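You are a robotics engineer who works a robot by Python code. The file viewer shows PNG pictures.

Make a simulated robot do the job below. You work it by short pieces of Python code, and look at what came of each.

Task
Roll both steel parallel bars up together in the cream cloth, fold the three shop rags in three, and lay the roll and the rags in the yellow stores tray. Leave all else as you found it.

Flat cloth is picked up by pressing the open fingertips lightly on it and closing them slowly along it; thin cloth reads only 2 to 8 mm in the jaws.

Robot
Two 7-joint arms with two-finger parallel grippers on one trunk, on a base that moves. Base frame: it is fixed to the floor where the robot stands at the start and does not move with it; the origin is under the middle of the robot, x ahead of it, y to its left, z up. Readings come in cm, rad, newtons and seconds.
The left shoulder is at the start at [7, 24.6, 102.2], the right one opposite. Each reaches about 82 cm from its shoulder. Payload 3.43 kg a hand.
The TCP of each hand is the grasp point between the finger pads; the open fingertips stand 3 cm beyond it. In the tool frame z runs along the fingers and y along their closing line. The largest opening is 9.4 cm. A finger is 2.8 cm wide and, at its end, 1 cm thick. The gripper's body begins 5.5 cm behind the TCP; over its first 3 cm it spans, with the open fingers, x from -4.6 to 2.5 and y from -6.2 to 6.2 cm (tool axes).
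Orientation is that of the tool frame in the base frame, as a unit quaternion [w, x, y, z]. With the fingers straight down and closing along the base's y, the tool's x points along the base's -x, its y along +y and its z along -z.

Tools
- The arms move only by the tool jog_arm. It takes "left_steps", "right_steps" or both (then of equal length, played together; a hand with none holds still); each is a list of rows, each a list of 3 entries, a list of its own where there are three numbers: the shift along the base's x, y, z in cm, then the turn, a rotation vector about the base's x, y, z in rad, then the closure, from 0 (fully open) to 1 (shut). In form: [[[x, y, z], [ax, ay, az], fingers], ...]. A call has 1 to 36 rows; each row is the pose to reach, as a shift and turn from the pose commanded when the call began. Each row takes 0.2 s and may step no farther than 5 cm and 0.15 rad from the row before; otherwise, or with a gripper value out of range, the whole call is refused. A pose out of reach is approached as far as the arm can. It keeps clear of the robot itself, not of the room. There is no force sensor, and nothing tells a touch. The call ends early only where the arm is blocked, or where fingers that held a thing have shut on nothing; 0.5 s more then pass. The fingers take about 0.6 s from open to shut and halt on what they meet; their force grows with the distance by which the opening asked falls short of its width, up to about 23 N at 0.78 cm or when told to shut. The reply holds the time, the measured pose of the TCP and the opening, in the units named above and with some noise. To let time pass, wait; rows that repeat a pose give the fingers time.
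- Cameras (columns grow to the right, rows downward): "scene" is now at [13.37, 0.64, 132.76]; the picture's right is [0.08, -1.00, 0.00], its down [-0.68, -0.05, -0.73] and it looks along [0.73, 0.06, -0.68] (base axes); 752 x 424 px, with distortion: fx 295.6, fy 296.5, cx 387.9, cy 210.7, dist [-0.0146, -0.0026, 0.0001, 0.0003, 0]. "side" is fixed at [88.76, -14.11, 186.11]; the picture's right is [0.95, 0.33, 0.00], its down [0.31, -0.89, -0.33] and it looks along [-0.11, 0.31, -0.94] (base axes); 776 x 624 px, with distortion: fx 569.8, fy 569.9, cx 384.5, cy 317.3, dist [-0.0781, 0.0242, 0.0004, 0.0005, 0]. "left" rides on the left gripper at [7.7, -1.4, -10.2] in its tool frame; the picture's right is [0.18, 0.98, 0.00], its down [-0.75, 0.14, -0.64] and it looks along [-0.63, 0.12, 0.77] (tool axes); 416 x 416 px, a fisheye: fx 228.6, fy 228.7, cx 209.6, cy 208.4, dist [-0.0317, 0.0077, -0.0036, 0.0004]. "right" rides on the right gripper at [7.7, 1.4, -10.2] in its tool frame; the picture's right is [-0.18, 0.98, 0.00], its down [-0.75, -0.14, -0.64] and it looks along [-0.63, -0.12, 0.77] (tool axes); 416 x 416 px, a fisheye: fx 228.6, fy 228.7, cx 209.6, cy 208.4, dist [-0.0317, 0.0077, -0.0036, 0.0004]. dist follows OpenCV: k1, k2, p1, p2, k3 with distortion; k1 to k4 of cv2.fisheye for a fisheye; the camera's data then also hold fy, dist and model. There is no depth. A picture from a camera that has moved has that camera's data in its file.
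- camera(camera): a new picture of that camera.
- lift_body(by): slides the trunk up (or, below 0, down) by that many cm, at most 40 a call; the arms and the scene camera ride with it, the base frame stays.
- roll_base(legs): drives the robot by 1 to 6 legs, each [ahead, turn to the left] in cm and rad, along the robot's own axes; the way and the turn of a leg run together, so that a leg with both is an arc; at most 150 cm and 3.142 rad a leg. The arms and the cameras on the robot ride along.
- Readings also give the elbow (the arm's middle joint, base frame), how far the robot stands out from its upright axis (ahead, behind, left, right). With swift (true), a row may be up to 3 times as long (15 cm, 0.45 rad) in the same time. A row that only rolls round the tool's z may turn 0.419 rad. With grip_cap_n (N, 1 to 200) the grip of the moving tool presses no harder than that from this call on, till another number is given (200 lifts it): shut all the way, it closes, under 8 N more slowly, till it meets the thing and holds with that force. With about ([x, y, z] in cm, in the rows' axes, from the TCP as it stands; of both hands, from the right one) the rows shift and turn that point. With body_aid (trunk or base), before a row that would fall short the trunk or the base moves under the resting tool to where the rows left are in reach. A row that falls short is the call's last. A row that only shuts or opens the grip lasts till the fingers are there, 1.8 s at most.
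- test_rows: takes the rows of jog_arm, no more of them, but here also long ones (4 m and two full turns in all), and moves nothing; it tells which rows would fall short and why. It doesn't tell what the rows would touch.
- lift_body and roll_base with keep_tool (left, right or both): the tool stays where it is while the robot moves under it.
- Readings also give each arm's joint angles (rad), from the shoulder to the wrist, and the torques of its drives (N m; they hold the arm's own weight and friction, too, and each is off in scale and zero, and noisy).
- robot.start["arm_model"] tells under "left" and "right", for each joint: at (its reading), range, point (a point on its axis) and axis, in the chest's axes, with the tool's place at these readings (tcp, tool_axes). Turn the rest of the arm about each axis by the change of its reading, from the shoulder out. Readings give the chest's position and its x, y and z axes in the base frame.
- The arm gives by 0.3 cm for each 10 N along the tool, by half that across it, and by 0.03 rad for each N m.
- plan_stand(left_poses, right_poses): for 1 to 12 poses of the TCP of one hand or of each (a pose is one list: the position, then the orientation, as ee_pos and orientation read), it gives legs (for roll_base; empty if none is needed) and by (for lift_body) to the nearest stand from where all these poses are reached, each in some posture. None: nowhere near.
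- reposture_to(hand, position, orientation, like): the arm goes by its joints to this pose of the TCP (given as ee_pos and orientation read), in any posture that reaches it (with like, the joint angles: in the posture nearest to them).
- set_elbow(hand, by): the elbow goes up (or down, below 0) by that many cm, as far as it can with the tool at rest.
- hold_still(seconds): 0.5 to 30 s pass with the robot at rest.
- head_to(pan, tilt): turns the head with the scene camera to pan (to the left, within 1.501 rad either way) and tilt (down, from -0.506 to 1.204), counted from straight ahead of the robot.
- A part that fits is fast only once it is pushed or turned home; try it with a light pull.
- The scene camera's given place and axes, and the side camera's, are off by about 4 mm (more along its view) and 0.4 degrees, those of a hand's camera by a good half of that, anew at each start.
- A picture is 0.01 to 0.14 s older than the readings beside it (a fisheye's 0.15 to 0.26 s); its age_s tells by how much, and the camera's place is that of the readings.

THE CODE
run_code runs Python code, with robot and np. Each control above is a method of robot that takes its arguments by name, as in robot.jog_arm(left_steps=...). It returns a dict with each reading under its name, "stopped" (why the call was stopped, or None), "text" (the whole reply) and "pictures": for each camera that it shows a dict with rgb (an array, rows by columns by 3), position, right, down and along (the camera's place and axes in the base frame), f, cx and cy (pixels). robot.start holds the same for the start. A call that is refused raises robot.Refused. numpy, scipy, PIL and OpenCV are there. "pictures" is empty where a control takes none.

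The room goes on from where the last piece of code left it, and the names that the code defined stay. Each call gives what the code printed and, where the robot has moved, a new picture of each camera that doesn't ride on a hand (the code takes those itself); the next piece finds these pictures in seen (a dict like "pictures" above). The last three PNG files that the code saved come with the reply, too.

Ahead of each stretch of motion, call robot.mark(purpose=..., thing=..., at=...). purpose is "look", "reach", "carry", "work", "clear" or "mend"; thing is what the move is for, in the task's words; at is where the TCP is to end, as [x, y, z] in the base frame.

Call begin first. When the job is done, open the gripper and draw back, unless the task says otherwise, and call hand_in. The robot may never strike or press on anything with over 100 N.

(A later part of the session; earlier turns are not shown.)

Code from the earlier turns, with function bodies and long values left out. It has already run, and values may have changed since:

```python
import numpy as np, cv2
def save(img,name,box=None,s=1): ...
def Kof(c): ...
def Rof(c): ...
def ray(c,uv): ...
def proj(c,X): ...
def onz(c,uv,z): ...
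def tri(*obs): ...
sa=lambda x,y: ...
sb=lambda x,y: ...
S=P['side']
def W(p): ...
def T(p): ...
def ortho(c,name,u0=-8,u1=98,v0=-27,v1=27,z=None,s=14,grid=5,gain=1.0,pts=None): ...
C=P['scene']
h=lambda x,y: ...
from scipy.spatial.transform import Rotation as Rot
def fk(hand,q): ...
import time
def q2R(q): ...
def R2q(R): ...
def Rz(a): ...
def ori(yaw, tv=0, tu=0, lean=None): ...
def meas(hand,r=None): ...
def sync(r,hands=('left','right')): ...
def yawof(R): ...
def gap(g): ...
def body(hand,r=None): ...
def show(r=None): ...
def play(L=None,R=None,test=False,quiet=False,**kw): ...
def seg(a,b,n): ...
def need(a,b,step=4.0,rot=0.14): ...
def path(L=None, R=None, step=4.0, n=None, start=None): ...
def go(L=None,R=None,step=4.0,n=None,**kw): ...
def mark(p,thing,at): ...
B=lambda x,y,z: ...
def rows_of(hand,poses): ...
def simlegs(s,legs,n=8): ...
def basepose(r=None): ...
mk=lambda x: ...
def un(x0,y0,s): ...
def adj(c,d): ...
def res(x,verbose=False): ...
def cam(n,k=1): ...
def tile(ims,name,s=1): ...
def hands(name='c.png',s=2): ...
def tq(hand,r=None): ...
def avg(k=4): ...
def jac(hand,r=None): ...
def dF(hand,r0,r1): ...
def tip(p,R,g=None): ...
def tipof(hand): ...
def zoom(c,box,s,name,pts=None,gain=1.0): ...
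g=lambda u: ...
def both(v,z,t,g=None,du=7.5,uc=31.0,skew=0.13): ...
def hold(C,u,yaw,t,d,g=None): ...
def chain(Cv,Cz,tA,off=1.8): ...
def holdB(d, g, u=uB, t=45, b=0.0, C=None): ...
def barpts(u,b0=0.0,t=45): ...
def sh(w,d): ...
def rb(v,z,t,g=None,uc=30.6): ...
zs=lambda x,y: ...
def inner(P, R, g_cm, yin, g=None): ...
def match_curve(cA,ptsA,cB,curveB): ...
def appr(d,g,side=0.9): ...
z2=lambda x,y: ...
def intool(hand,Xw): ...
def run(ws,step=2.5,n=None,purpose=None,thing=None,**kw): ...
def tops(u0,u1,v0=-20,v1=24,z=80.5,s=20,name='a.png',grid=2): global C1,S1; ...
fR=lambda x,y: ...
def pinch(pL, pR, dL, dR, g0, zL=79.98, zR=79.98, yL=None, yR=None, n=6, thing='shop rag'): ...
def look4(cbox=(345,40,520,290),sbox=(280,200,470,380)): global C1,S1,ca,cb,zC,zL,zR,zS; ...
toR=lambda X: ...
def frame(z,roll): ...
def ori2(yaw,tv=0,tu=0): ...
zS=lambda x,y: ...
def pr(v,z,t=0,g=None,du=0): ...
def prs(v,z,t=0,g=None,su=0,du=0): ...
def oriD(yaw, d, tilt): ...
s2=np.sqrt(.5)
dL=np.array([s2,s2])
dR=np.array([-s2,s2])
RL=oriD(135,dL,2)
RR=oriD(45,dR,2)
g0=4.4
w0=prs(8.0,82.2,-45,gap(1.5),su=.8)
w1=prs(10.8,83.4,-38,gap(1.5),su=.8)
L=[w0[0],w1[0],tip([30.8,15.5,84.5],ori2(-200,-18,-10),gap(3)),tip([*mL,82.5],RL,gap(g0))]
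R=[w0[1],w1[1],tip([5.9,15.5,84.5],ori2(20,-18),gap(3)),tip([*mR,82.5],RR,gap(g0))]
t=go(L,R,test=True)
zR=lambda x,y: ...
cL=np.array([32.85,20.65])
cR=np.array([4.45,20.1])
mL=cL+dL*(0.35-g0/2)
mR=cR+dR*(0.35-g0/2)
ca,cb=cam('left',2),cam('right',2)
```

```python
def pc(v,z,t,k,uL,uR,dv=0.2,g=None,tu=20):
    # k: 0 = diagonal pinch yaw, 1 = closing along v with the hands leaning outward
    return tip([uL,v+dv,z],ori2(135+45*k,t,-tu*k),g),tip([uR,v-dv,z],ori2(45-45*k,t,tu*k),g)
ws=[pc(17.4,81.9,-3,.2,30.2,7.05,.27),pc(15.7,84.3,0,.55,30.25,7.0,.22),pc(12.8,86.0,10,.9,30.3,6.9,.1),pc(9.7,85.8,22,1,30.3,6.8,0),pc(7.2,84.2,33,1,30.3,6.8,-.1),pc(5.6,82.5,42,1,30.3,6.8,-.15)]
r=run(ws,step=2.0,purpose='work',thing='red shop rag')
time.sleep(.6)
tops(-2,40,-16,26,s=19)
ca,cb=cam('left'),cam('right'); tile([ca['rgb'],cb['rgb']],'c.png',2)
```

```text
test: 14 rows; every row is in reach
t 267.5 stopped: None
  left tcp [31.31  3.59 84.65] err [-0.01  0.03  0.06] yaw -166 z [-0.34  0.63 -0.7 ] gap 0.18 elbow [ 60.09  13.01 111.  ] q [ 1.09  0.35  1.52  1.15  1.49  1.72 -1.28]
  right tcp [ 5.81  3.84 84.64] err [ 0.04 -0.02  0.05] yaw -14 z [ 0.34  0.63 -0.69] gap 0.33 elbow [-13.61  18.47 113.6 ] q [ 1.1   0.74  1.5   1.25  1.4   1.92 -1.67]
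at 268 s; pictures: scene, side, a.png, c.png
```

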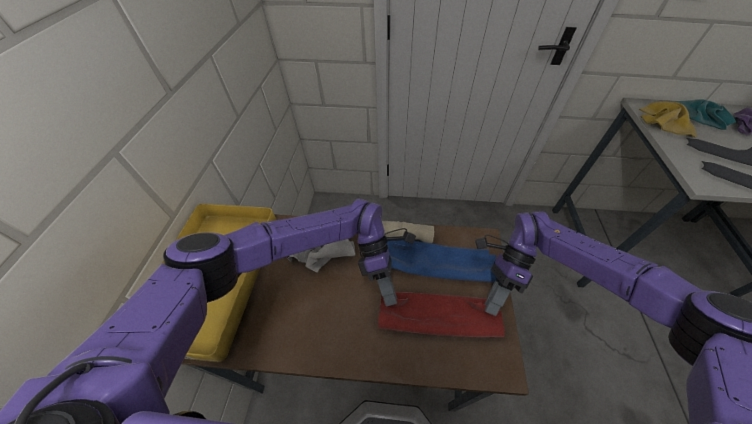

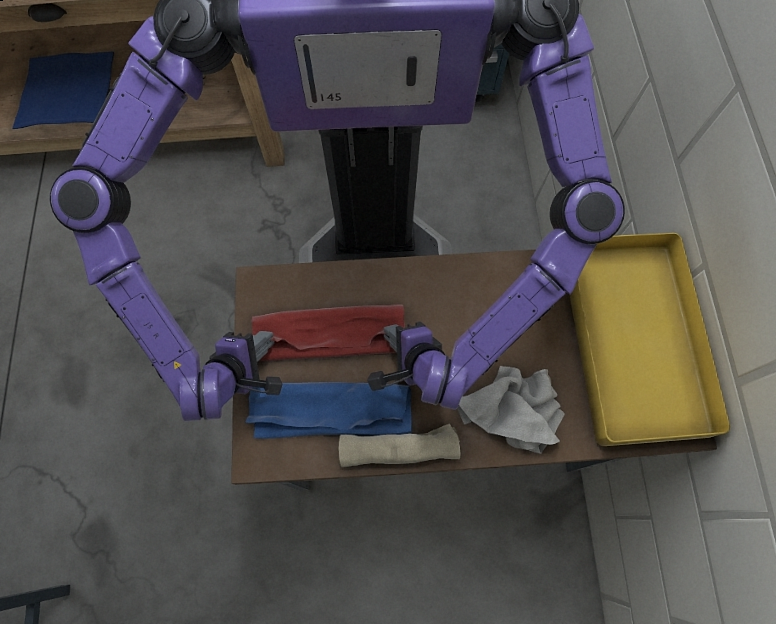

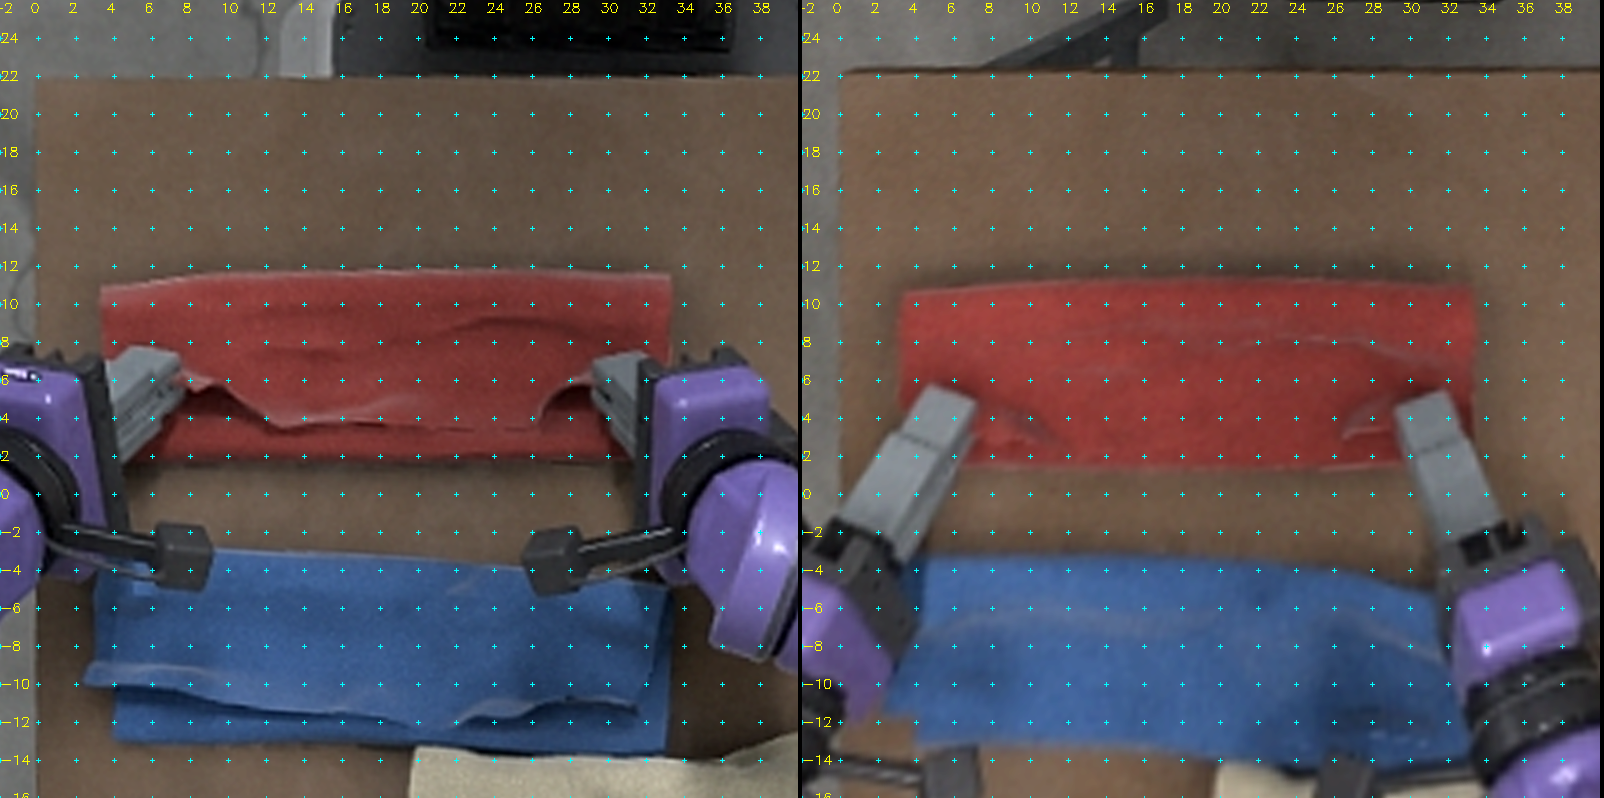

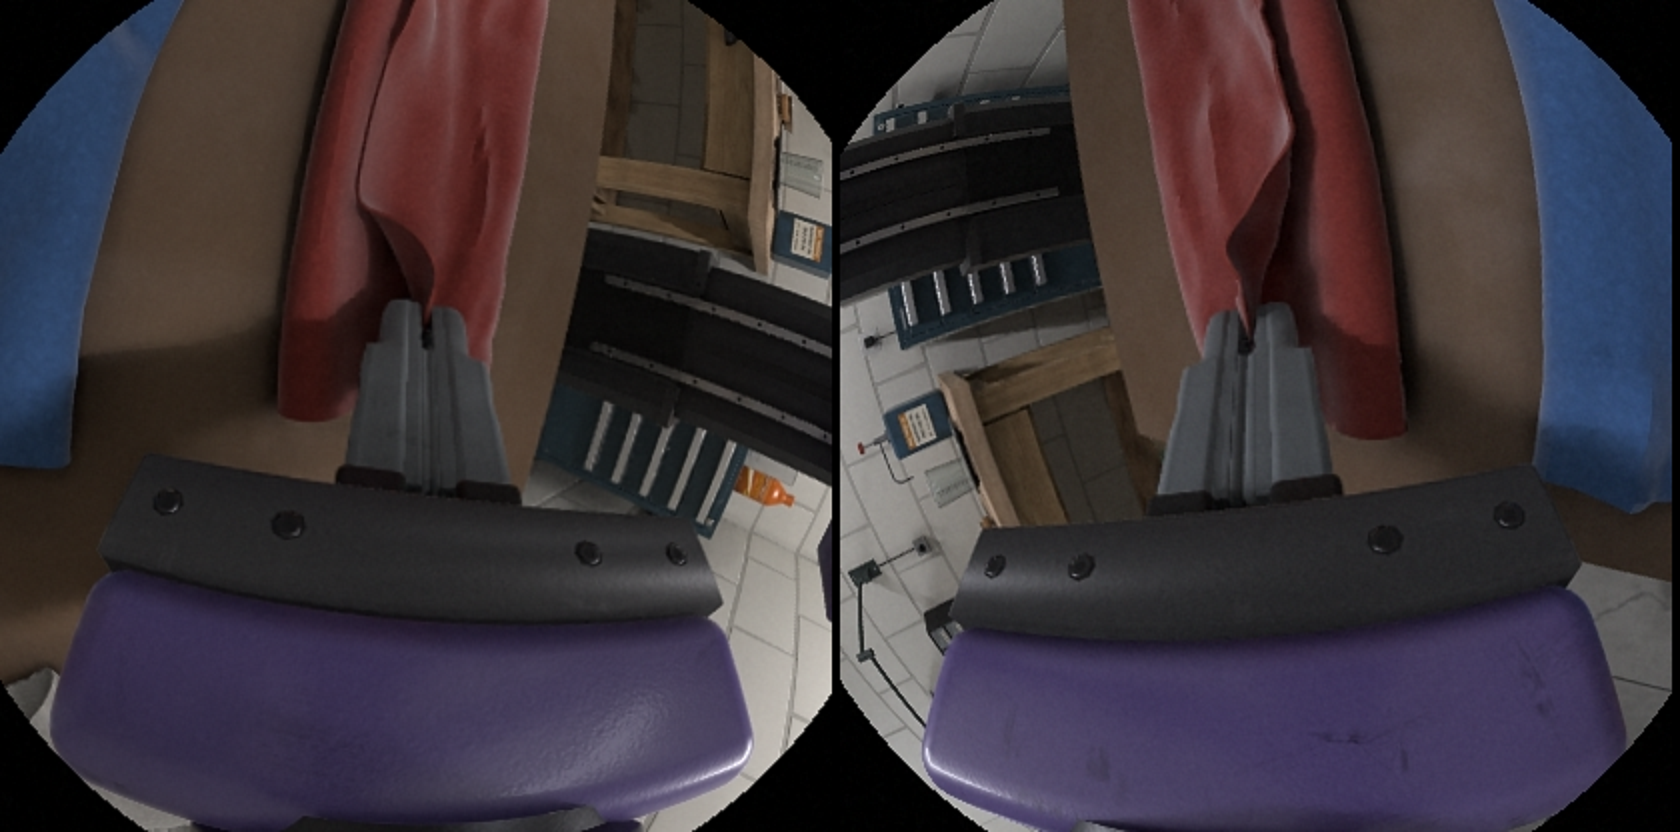

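```python
a=lambda v,z,t,g=None,du=0: pc(v,z,t,1,30.3+du,6.8-du,-.15,g)
ws=[a(5.2,82.4,47),a(5.1,82.5,47,gap(1.3)),a(2.6,83.7,46,None,.9),a(0.5,86.5,38,None,1.6)]
r=run(ws,step=2.0,n=[1,2,2,2],purpose='clear',thing='red shop rag')
time.sleep(.8)
tops(-2,40,-16,26,s=19)
ca,cb=cam('left'),cam('right'); tile([ca['rgb'],cb['rgb']],'c.png',2)
```

```text
test: 4 rows; every row is in reach
t 269.7 stopped: None
  left tcp [32.96 -1.38 88.78] err [0.04 0.01 0.06] yaw -167 z [-0.34  0.58 -0.74] gap 1.29 elbow [ 60.18  11.67 113.9 ] q [ 1.2   0.35  1.52  1.09  1.49  1.8  -1.36]
  right tcp [ 4.14 -1.14 88.73] err [-0.03 -0.05  0.01] yaw -12 z [ 0.34  0.58 -0.74] gap 1.29 elbow [-12.97  16.9  115.9 ] q [ 1.23  0.72  1.48  1.15  1.39  2.   -1.77]
at 270 s; pictures: scene, side, a.png, c.png
```

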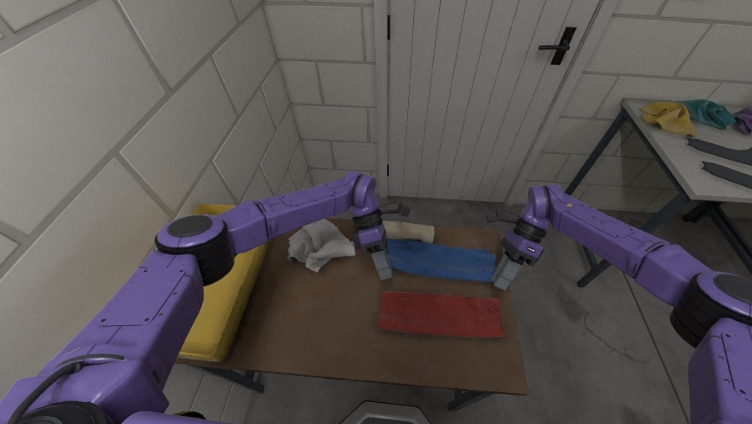

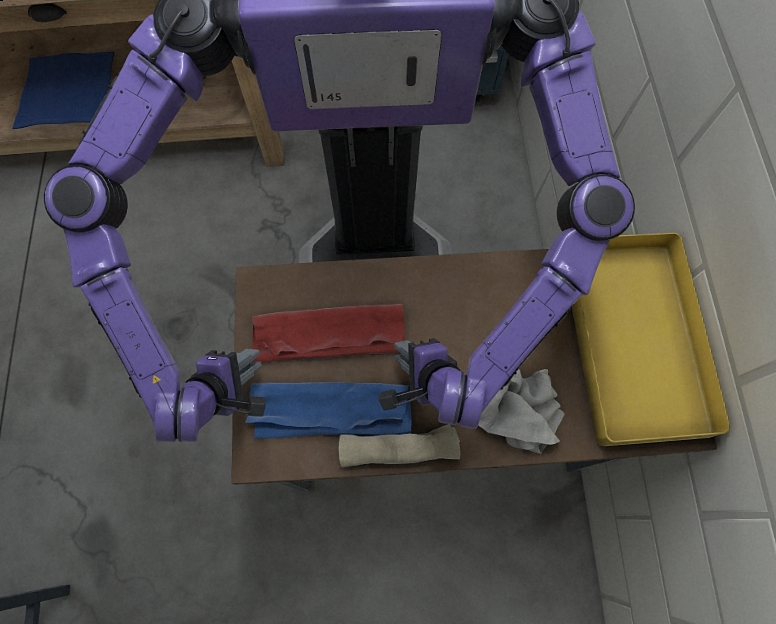

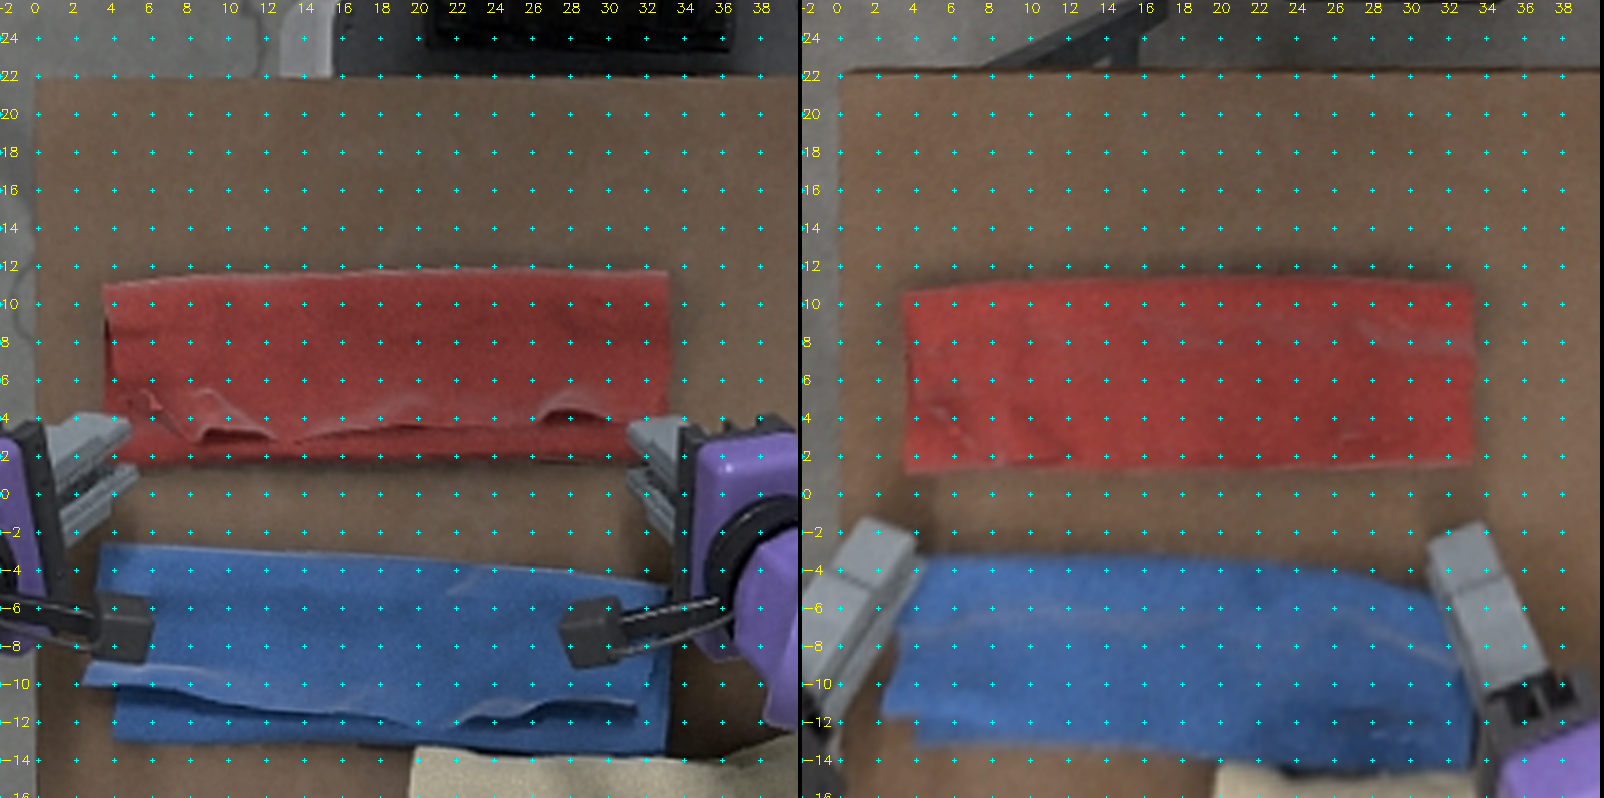

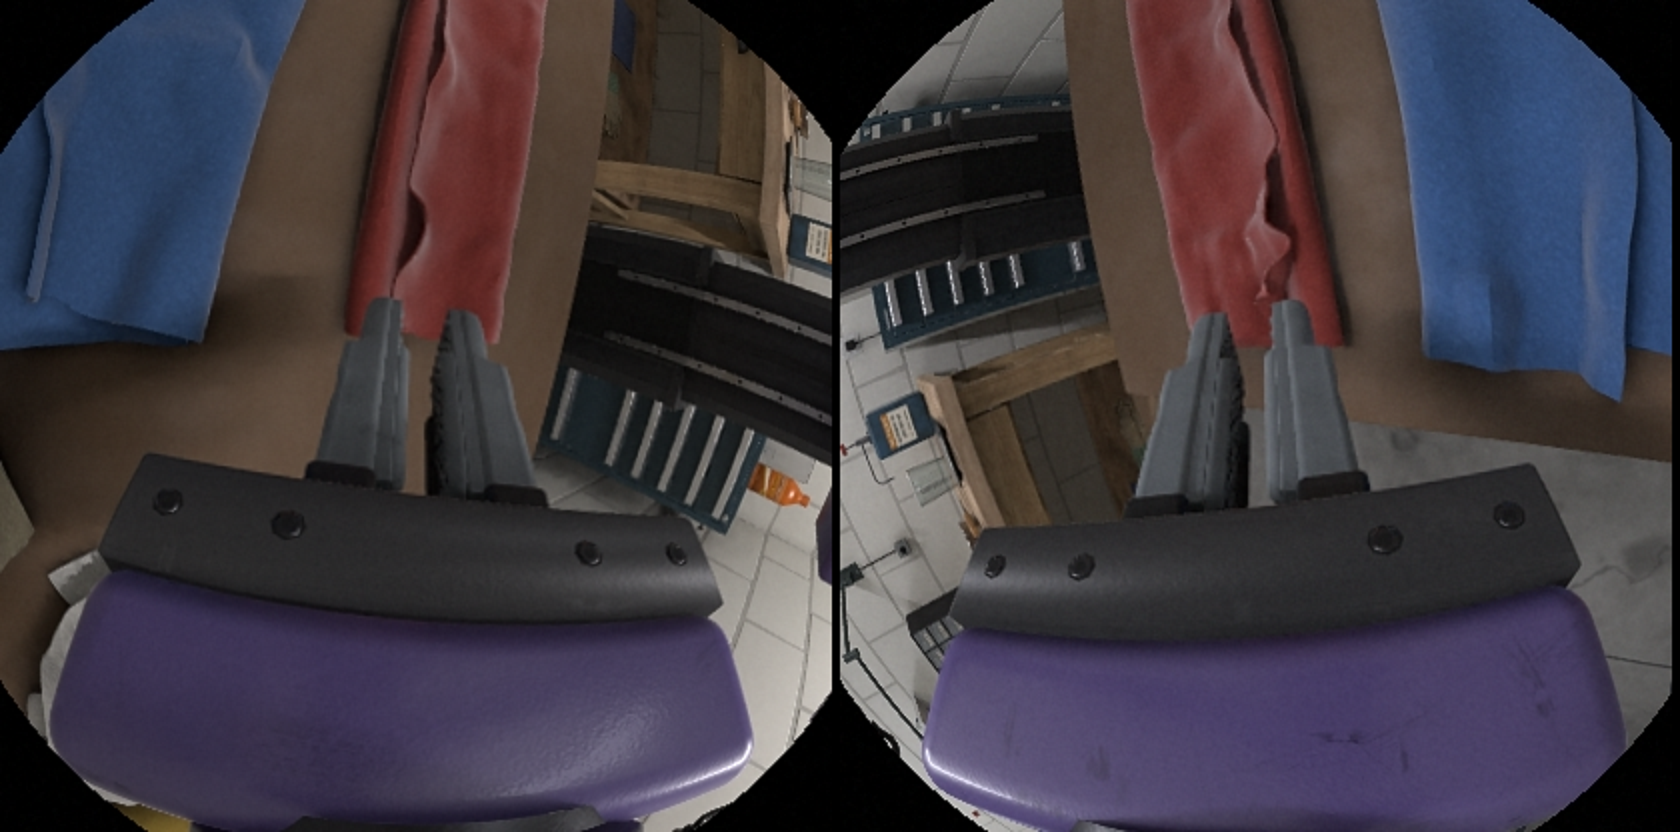

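```python
C1=cam('scene',4); S1=cam('side',3); ca=cam('left',3); cb=cam('right',3)
tile([zoom(C1,(280,208,365,278),10,None,gain=1.6),zoom(ca,(5,255,75,345),7.7,None,gain=1.6)],'a.png')
tile([cb['rgb'],ca['rgb']],'b.png',2)
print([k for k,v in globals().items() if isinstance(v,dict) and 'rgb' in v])
```

```text
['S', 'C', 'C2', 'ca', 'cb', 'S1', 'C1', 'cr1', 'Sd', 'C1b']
at 270 s; pictures: a.png, b.png
```

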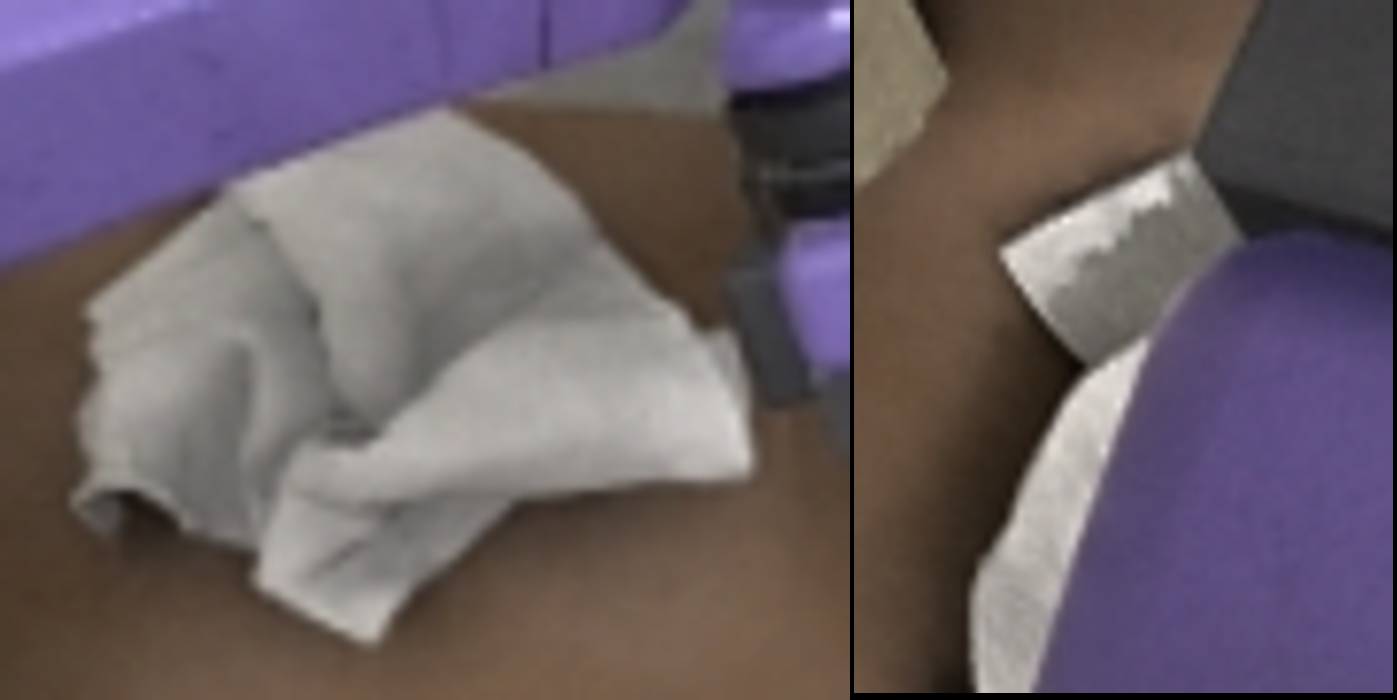

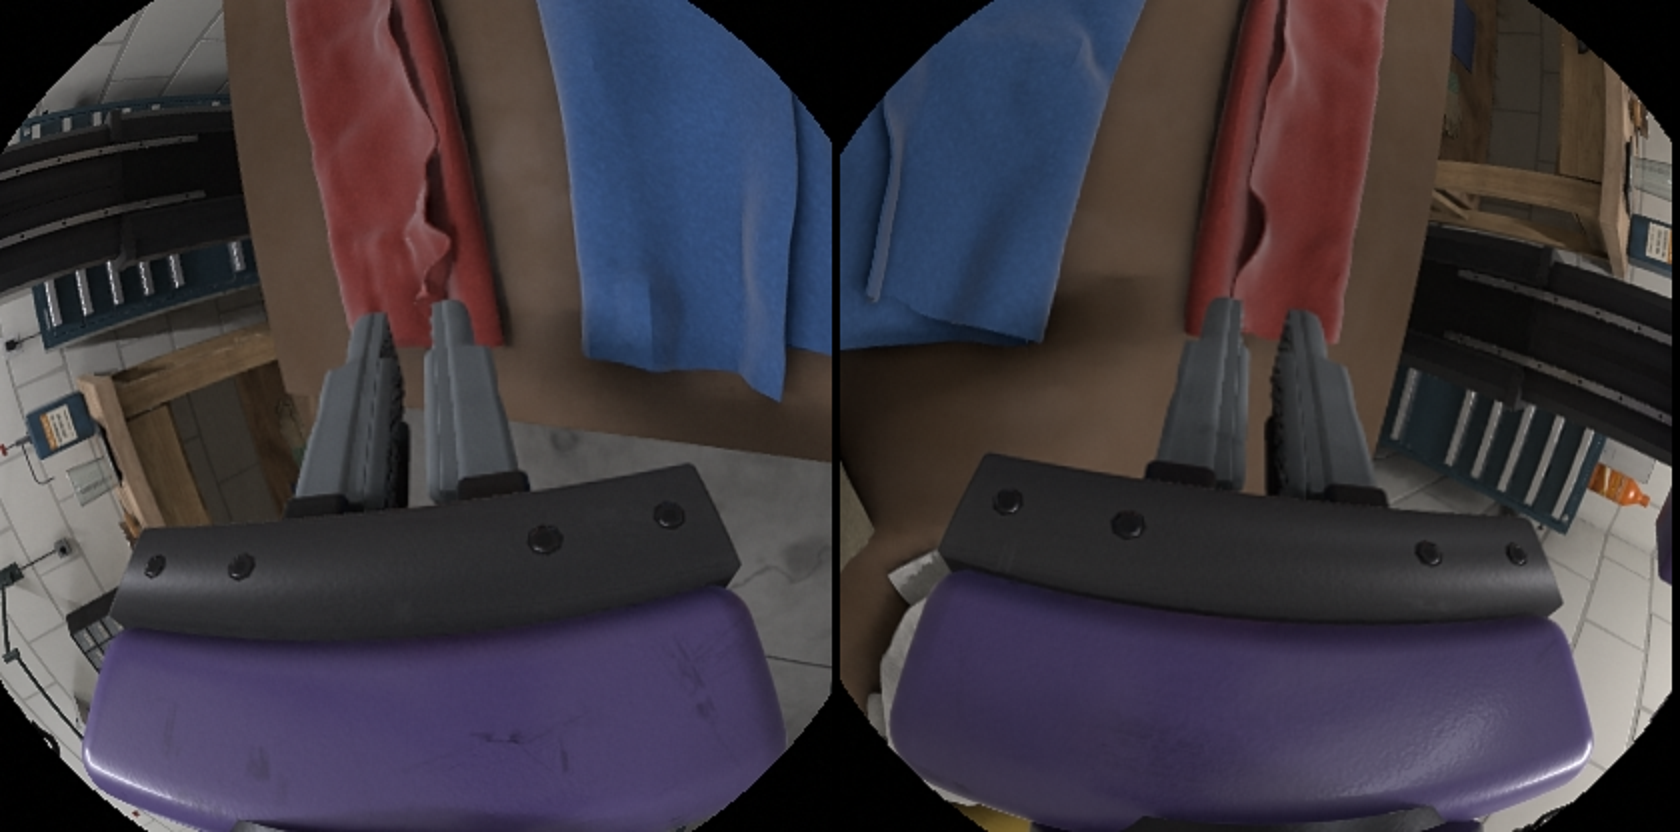

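```python
for k in ['S','Sd','C','C2','C1b','cr1']:
    c=globals()[k]; print(k,c.get('name'),T(c['position']),c['rgb'].shape)
ims=[zoom(S,(448,358,576,460),6.2,None,gain=1.3),zoom(S1,(448,358,576,460),6.2,None,gain=1.3)]
tile(ims,'a.png')
ims=[]
for k in ['C','C2','C1b']:
    c=globals()[k]
    p=proj(c,W([52,-11,82])); b=(int(p[0]-45),int(p[1]-40),int(p[0]+45),int(p[1]+40)); ims.append(zoom(c,b,6,None,gain=1.5))
tile(ims,'b.png')
```

```text
S side [ 27.38 -28.28 186.11] (624, 776, 3)
Sd side [ 27.4  -28.2  186.31] (624, 776, 3)
C scene [-36.48  14.42 132.76] (424, 752, 3)
C2 scene [-37.72  23.36 134.97] (424, 752, 3)
C1b scene [ 29.47  32.67 143.31] (424, 752, 3)
cr1 right [  3.3    9.96 106.06] (416, 416, 3)
at 270 s; pictures: a.png, b.png
```

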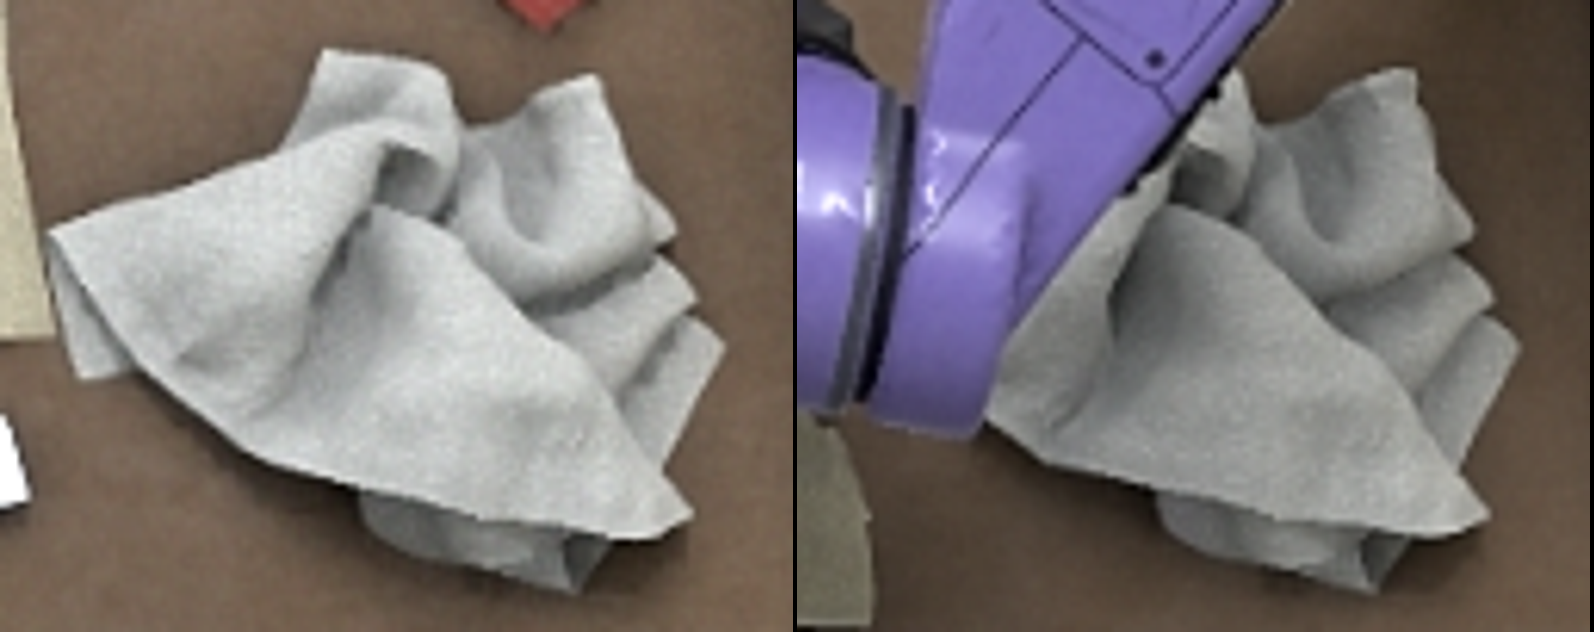

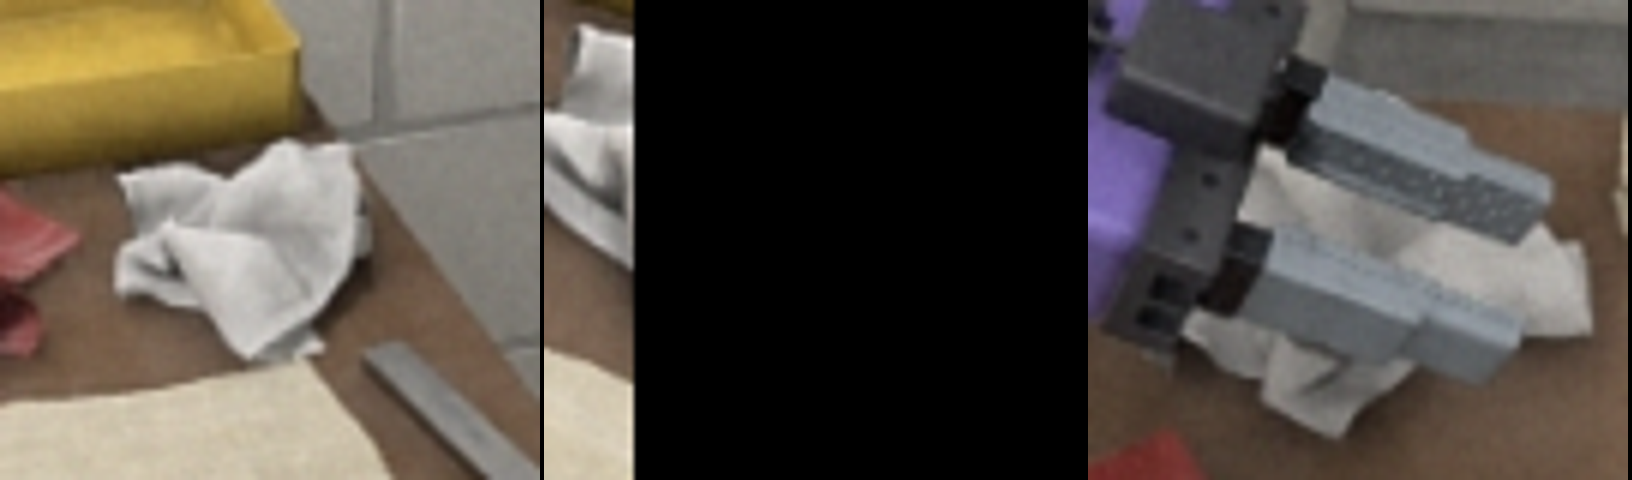

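```python
d=np.array([-s2,-s2]); RW=oriD(135,d,2); g0=4.0
cW=np.array([42.5,-12.]); mW=cW+d*(0.35-g0/2)
L=[tip([37,-4,89],ori2(160,18,-10),gap(2.5)),tip([mW[0]-.8,mW[1]-.8,87],RW,gap(g0))]
t=go(L,None,test=True)
if 'every row' in t['text']:
    mark('reach','white shop rag',L[-1][0]); r=go(L,None,step=3.5); time.sleep(.6)
    ca=cam('left',3); C1=cam('scene',2); S1=cam('side',2)
    save(np.clip(ca['rgb']*1.3,0,255).astype(np.uint8),'a.png',None,3)
    zoom(ca,(140,90,300,230),7,'b.png',gain=1.3); zL=un(140,90,7)
```

```text
test: 10 rows; every row is in reach
t 272.3 stopped: None
  left tcp [ 42.79 -11.69  90.  ] err [-0.01  0.02  0.  ] yaw 135 z [ 0.03  0.03 -1.  ] gap 4.0 elbow [ 63.79  11.24 119.8 ] q [ 1.43  0.48  1.33  1.28  1.09  1.52 -1.97]
  right tcp [ 4.16 -1.09 88.76] err [-0.01 -0.01  0.04] yaw -12 z [ 0.34  0.58 -0.74] gap 1.29 elbow [-12.97  16.9  115.9 ] q [ 1.23  0.72  1.48  1.15  1.39  2.   -1.77]
at 272 s; pictures: scene, side, a.png, b.png
```

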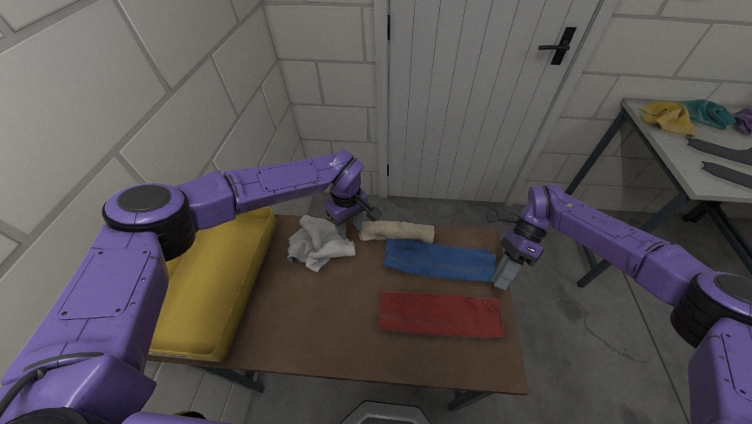

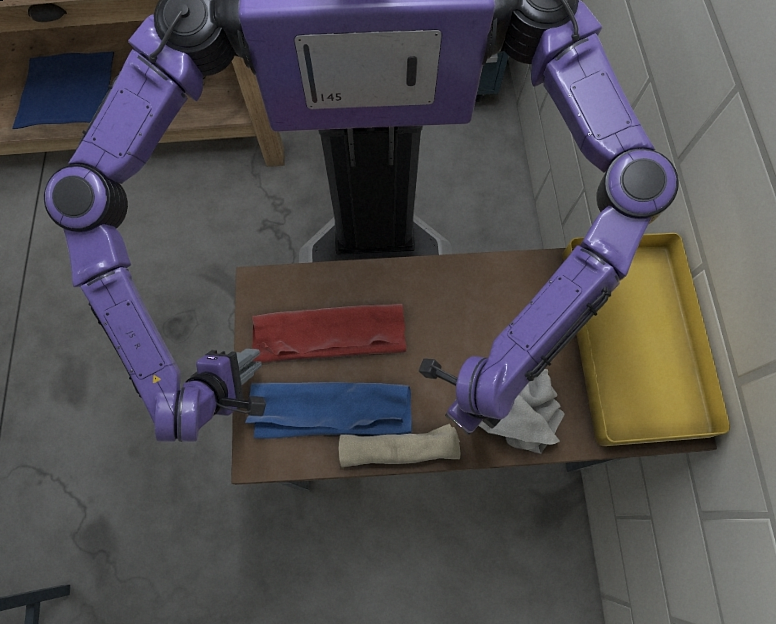

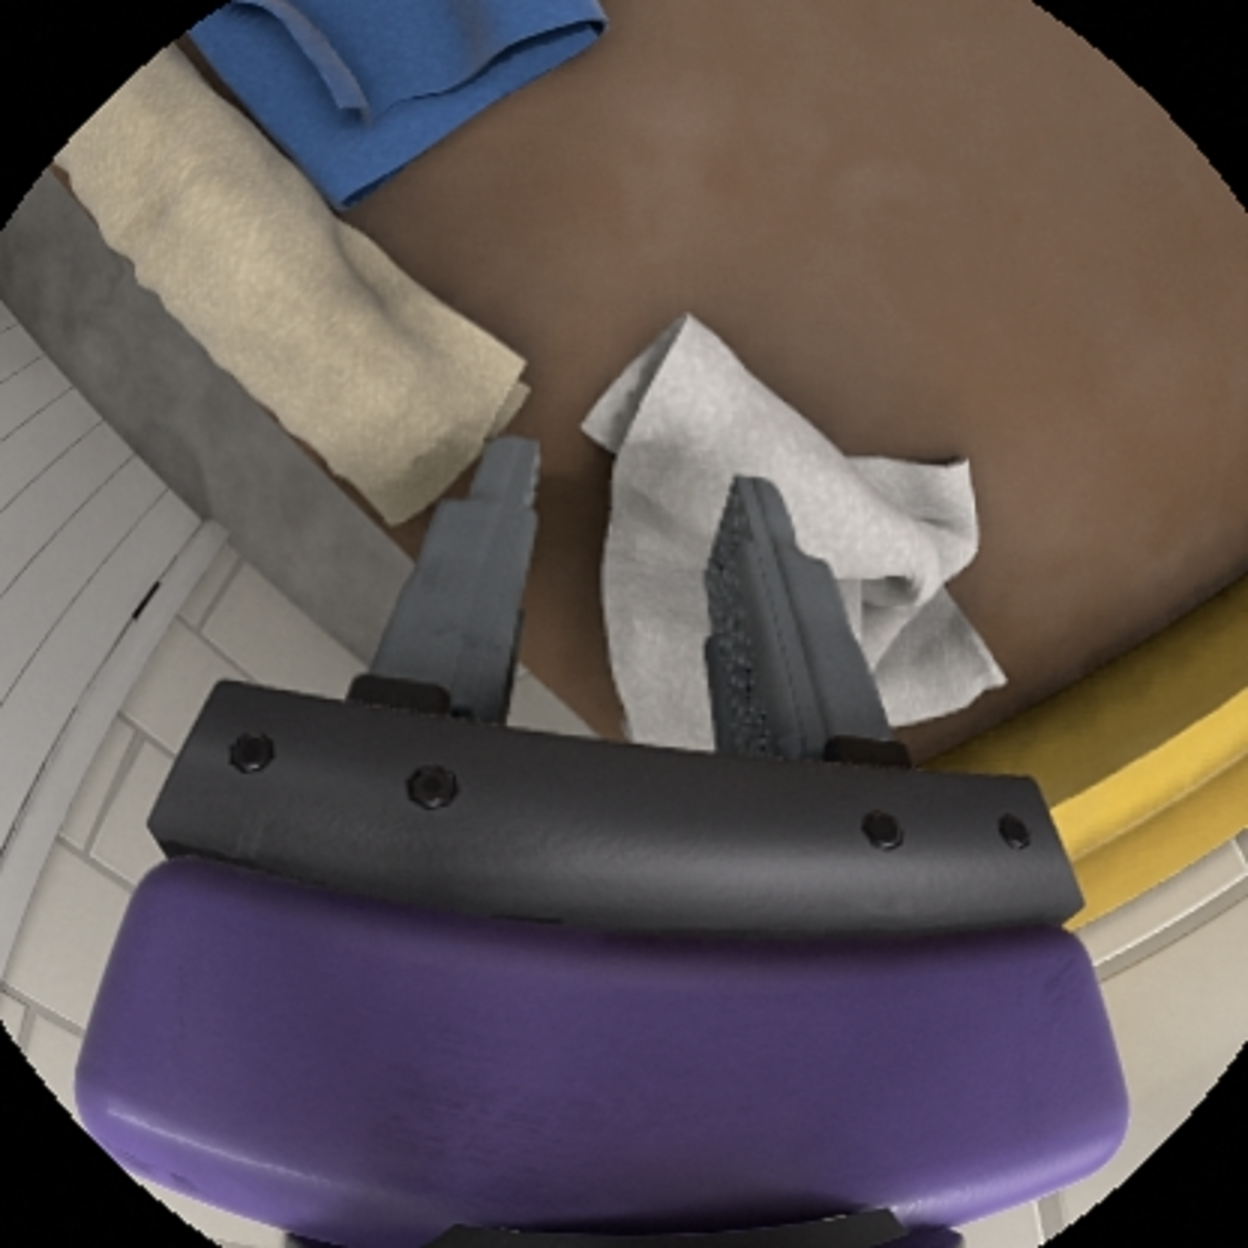

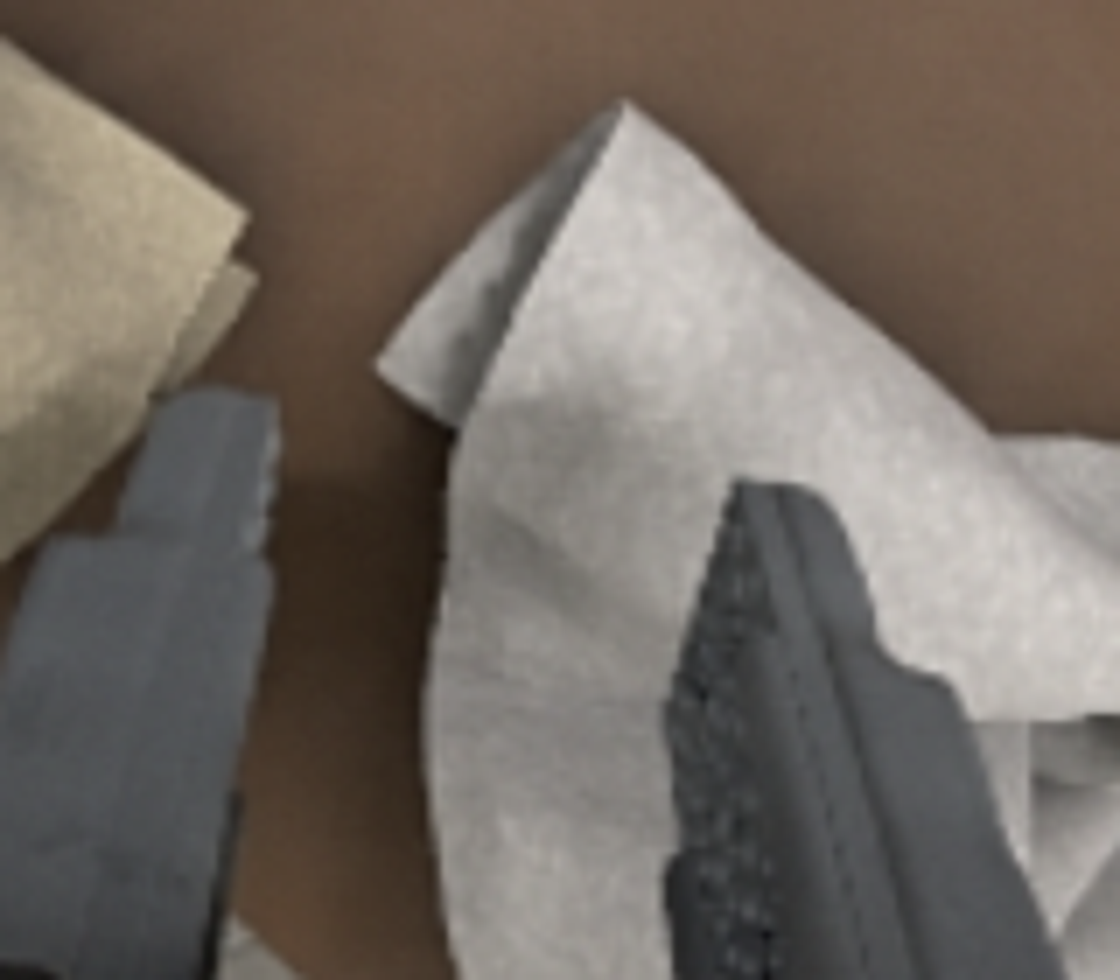

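```python
C1=cam('scene',6)
tile([zoom(C1,(280,208,365,278),10,None,gain=1.6),zoom(ca,(270,140,350,250),6.4,None,gain=1.4)],'a.png')
zC=un(280,208,10); zL2=lambda x,y: un(270,140,6.4)(x-854,y); zS=un(448,358,6.2)
print('c1',*[(T(o[0]),o[1]) for o in [tri((S,zS(80,378)),(ca,zL(377,365)))]])
print('fold pt',*[(T(o[0]),o[1]) for o in [tri((S,zS(48,237)),(ca,zL(625,100)))]])
print('near pt',*[(T(o[0]),o[1]) for o in [tri((S,zS(323,48)),(ca,(967/3,460/3)))]])
print('+u near pt',*[(T(o[0]),o[1]) for o in [tri((S,zS(597,73)),(ca,(1004/3,684/3)))]])
pc0=proj(C,W([52,-11,82])); zC0=un(int(pc0[0]-45),int(pc0[1]-40),6)
print('c2',*[(T(o[0]),o[1]) for o in [tri((S,zS(692,515)),(C,zC0(350,147)))]])
match_curve(S,[zS(*p) for p in [(130,355),(260,458),(400,492),(520,520),(640,535)]],C,[zC0(*p) for p in [(250,358),(290,330),(320,305),(348,255),(358,205),(352,150)]])
```

```text
c1 (array([ 42.31, -12.63,  82.17]), [0.04, 0.04])
fold pt (array([41.77, -8.25, 80.8 ]), [0.2, 0.2])
near pt (array([50.99, -2.7 , 80.92]), [0.17, 0.17])
+u near pt (array([58.17, -4.93, 84.84]), [0.19, 0.19])
c2 (array([ 59.35, -18.08,  83.42]), [0.08, 0.08])
[ 43.29 -12.59  85.53] [0.0, 0.0]
[ 47.49 -14.78  82.84] [0.7, 0.7]
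[ 51.92 -15.99  80.28] [0.44, 0.44]
[ 55.86 -17.07  78.05] [0.19, 0.19]
[ 60.7  -17.53  73.58] [0.0, 0.0]
at 272 s; pictures: a.png
```

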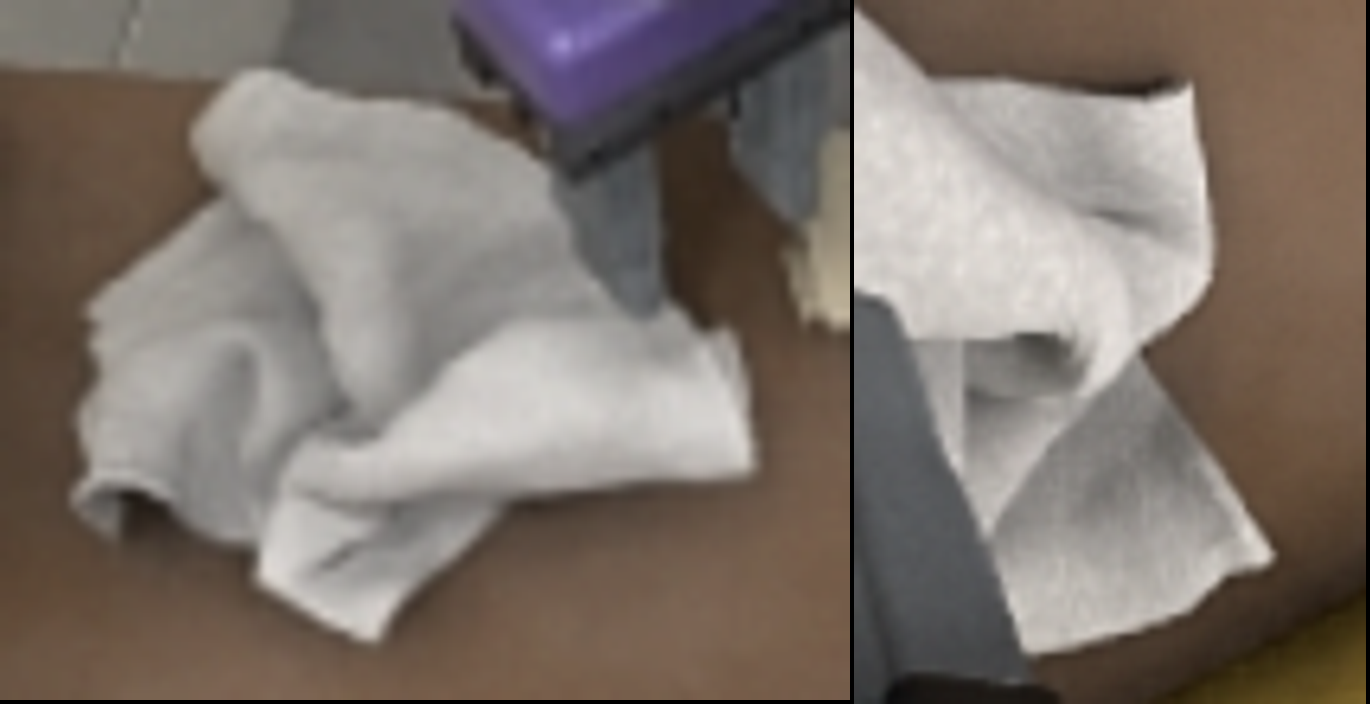

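```python
def tp(name,*o):
    X,e=tri(*o); print(name,T(X),e); return T(X)
tp('tip',(S,zS(323,48)),(ca,zL2(1192,85)),(C1,zC(378,642)))
tp('e2 end',(S,zS(435,66)),(ca,zL2(1212,275)),(C1,zC(256,578)))
tp('e2 end',(S,zS(435,66)),(C1,zC(256,578)))
tp('ridge knee',(S,zS(388,143)),(ca,zL2(1060,335)))
match_curve(S,[zS(*p) for p in [(312,90),(287,140)]],ca,[zL2(*p) for p in [(1192,85),(1130,97),(1010,82),(930,78)]])
match_curve(S,[zS(*p) for p in [(290,148),(340,130),(385,118),(430,128)]],ca,[zL2(*p) for p in [(930,78),(990,165),(1070,215),(1120,265),(1128,330),(1090,390)]])
match_curve(S,[zS(*p) for p in [(290,148),(340,130),(385,118),(430,128)]],C1,[zC(*p) for p in [(520,500),(430,503),(350,505),(300,490),(290,460)]])
match_curve(S,[zS(*p) for p in [(90,290),(130,355),(190,405),(260,458)]],ca,[zL(*p) for p in [(625,100),(540,260),(455,440),(440,600),(425,720),(450,960)]])
tile([ortho(S,None,46,60,-10,2,z=81.5,s=40,grid=1,gain=1.3),ortho(C1,None,46,60,-10,2,z=81.5,s=40,grid=1,gain=1.6),ortho(ca,None,46,60,-10,2,z=81.5,s=40,grid=1,gain=1.3)],'a.png')
```

```text
tip [51.18 -2.51 80.34] [0.23, 0.22, 0.14]
e2 end [54.42 -3.57 81.33] [0.24, 0.15, 0.11]
e2 end [54.48 -3.67 81.01] [0.14, 0.14]
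ridge knee [51.95 -6.56 83.59] [0.03, 0.03]
[50.62 -4.02 80.28] [0.0, 0.0]
[49.73 -5.45 79.92] [0.0, 0.0]
[49.19 -6.32 82.77] [0.0, 0.0]
[50.95 -5.68 81.92] [0.0, 0.0]
[52.57 -5.22 81.06] [0.0, 0.0]
[54.64 -5.   78.17] [0.0, 0.0]
[49.43 -6.08 81.66] [0.0, 0.0]
[50.93 -5.7  82.01] [0.0, 0.0]
[52.3  -5.47 82.2 ] [0.0, 0.0]
[53.65 -5.84 82.08] [0.0, 0.0]
[ 41.74 -11.36  89.51] [0.0, 0.0]
[ 43.5  -12.38  84.15] [0.0, 0.0]
[ 45.27 -13.78  83.01] [0.0, 0.0]
[ 47.25 -15.37  82.42] [0.0, 0.0]
at 272 s; pictures: a.png
```

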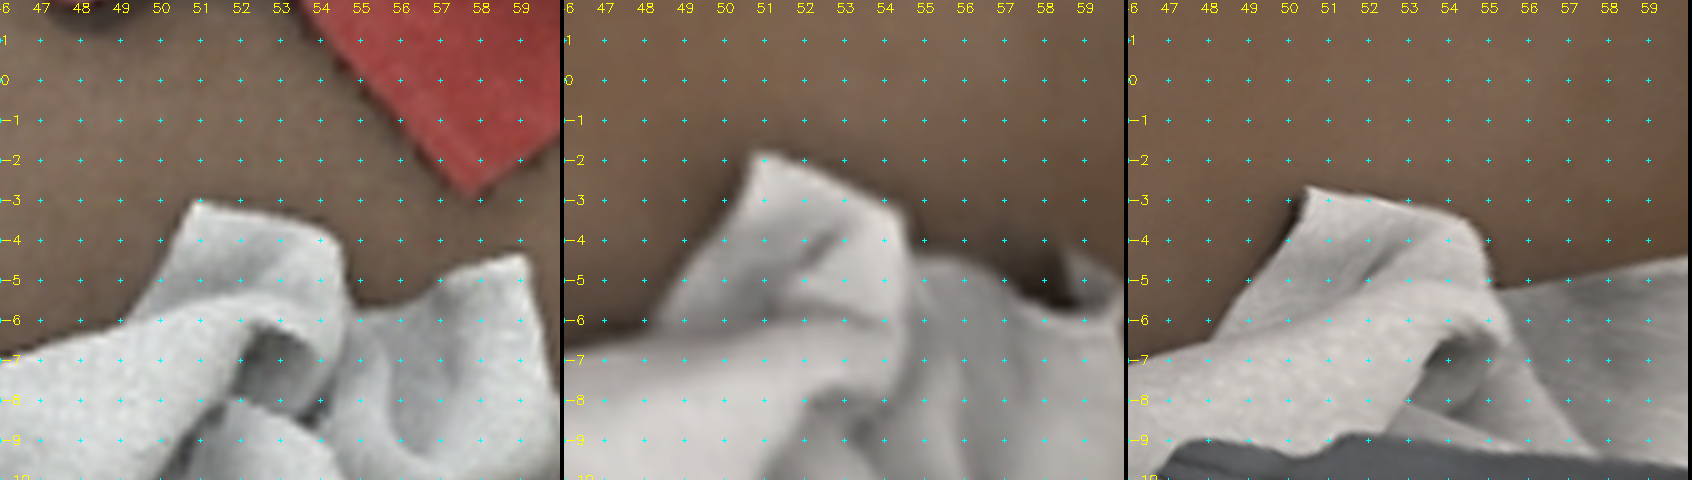

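```python
L=[tip([51,-14.5,89],ori(180),gap(4)),tip([58.6,-17.3,88],ori(225),gap(4))]
t=go(L,None,test=True)
if 'every row' in t['text']:
    mark('reach','white shop rag',L[-1][0]); r=go(L,None,step=3.5); time.sleep(.6)
    ca0=ca; ca=cam('left',3); C1n=cam('scene',2); S1=cam('side',2)
    save(np.clip(ca['rgb']*1.3,0,255).astype(np.uint8),'a.png',None,3)
    zoom(ca,(130,80,290,220),7,'b.png',gain=1.4); zL=un(130,80,7)
```

```text
test: 12 rows; every row is in reach
t 275.2 stopped: None
  left tcp [ 58.62 -17.3   91.01] err [ 0.02 -0.    0.01] yaw -135 z [-0.    0.01 -1.  ] gap 4.0 elbow [ 68.12  13.55 118.9 ] q [ 1.36  0.65  1.49  1.01  1.08  1.56 -0.86]
  right tcp [ 4.16 -1.08 88.76] err [-0.02  0.    0.04] yaw -12 z [ 0.34  0.58 -0.74] gap 1.29 elbow [-12.97  16.9  116.  ] q [ 1.22  0.72  1.48  1.14  1.39  2.   -1.78]
at 275 s; pictures: scene, side, a.png, b.png
```

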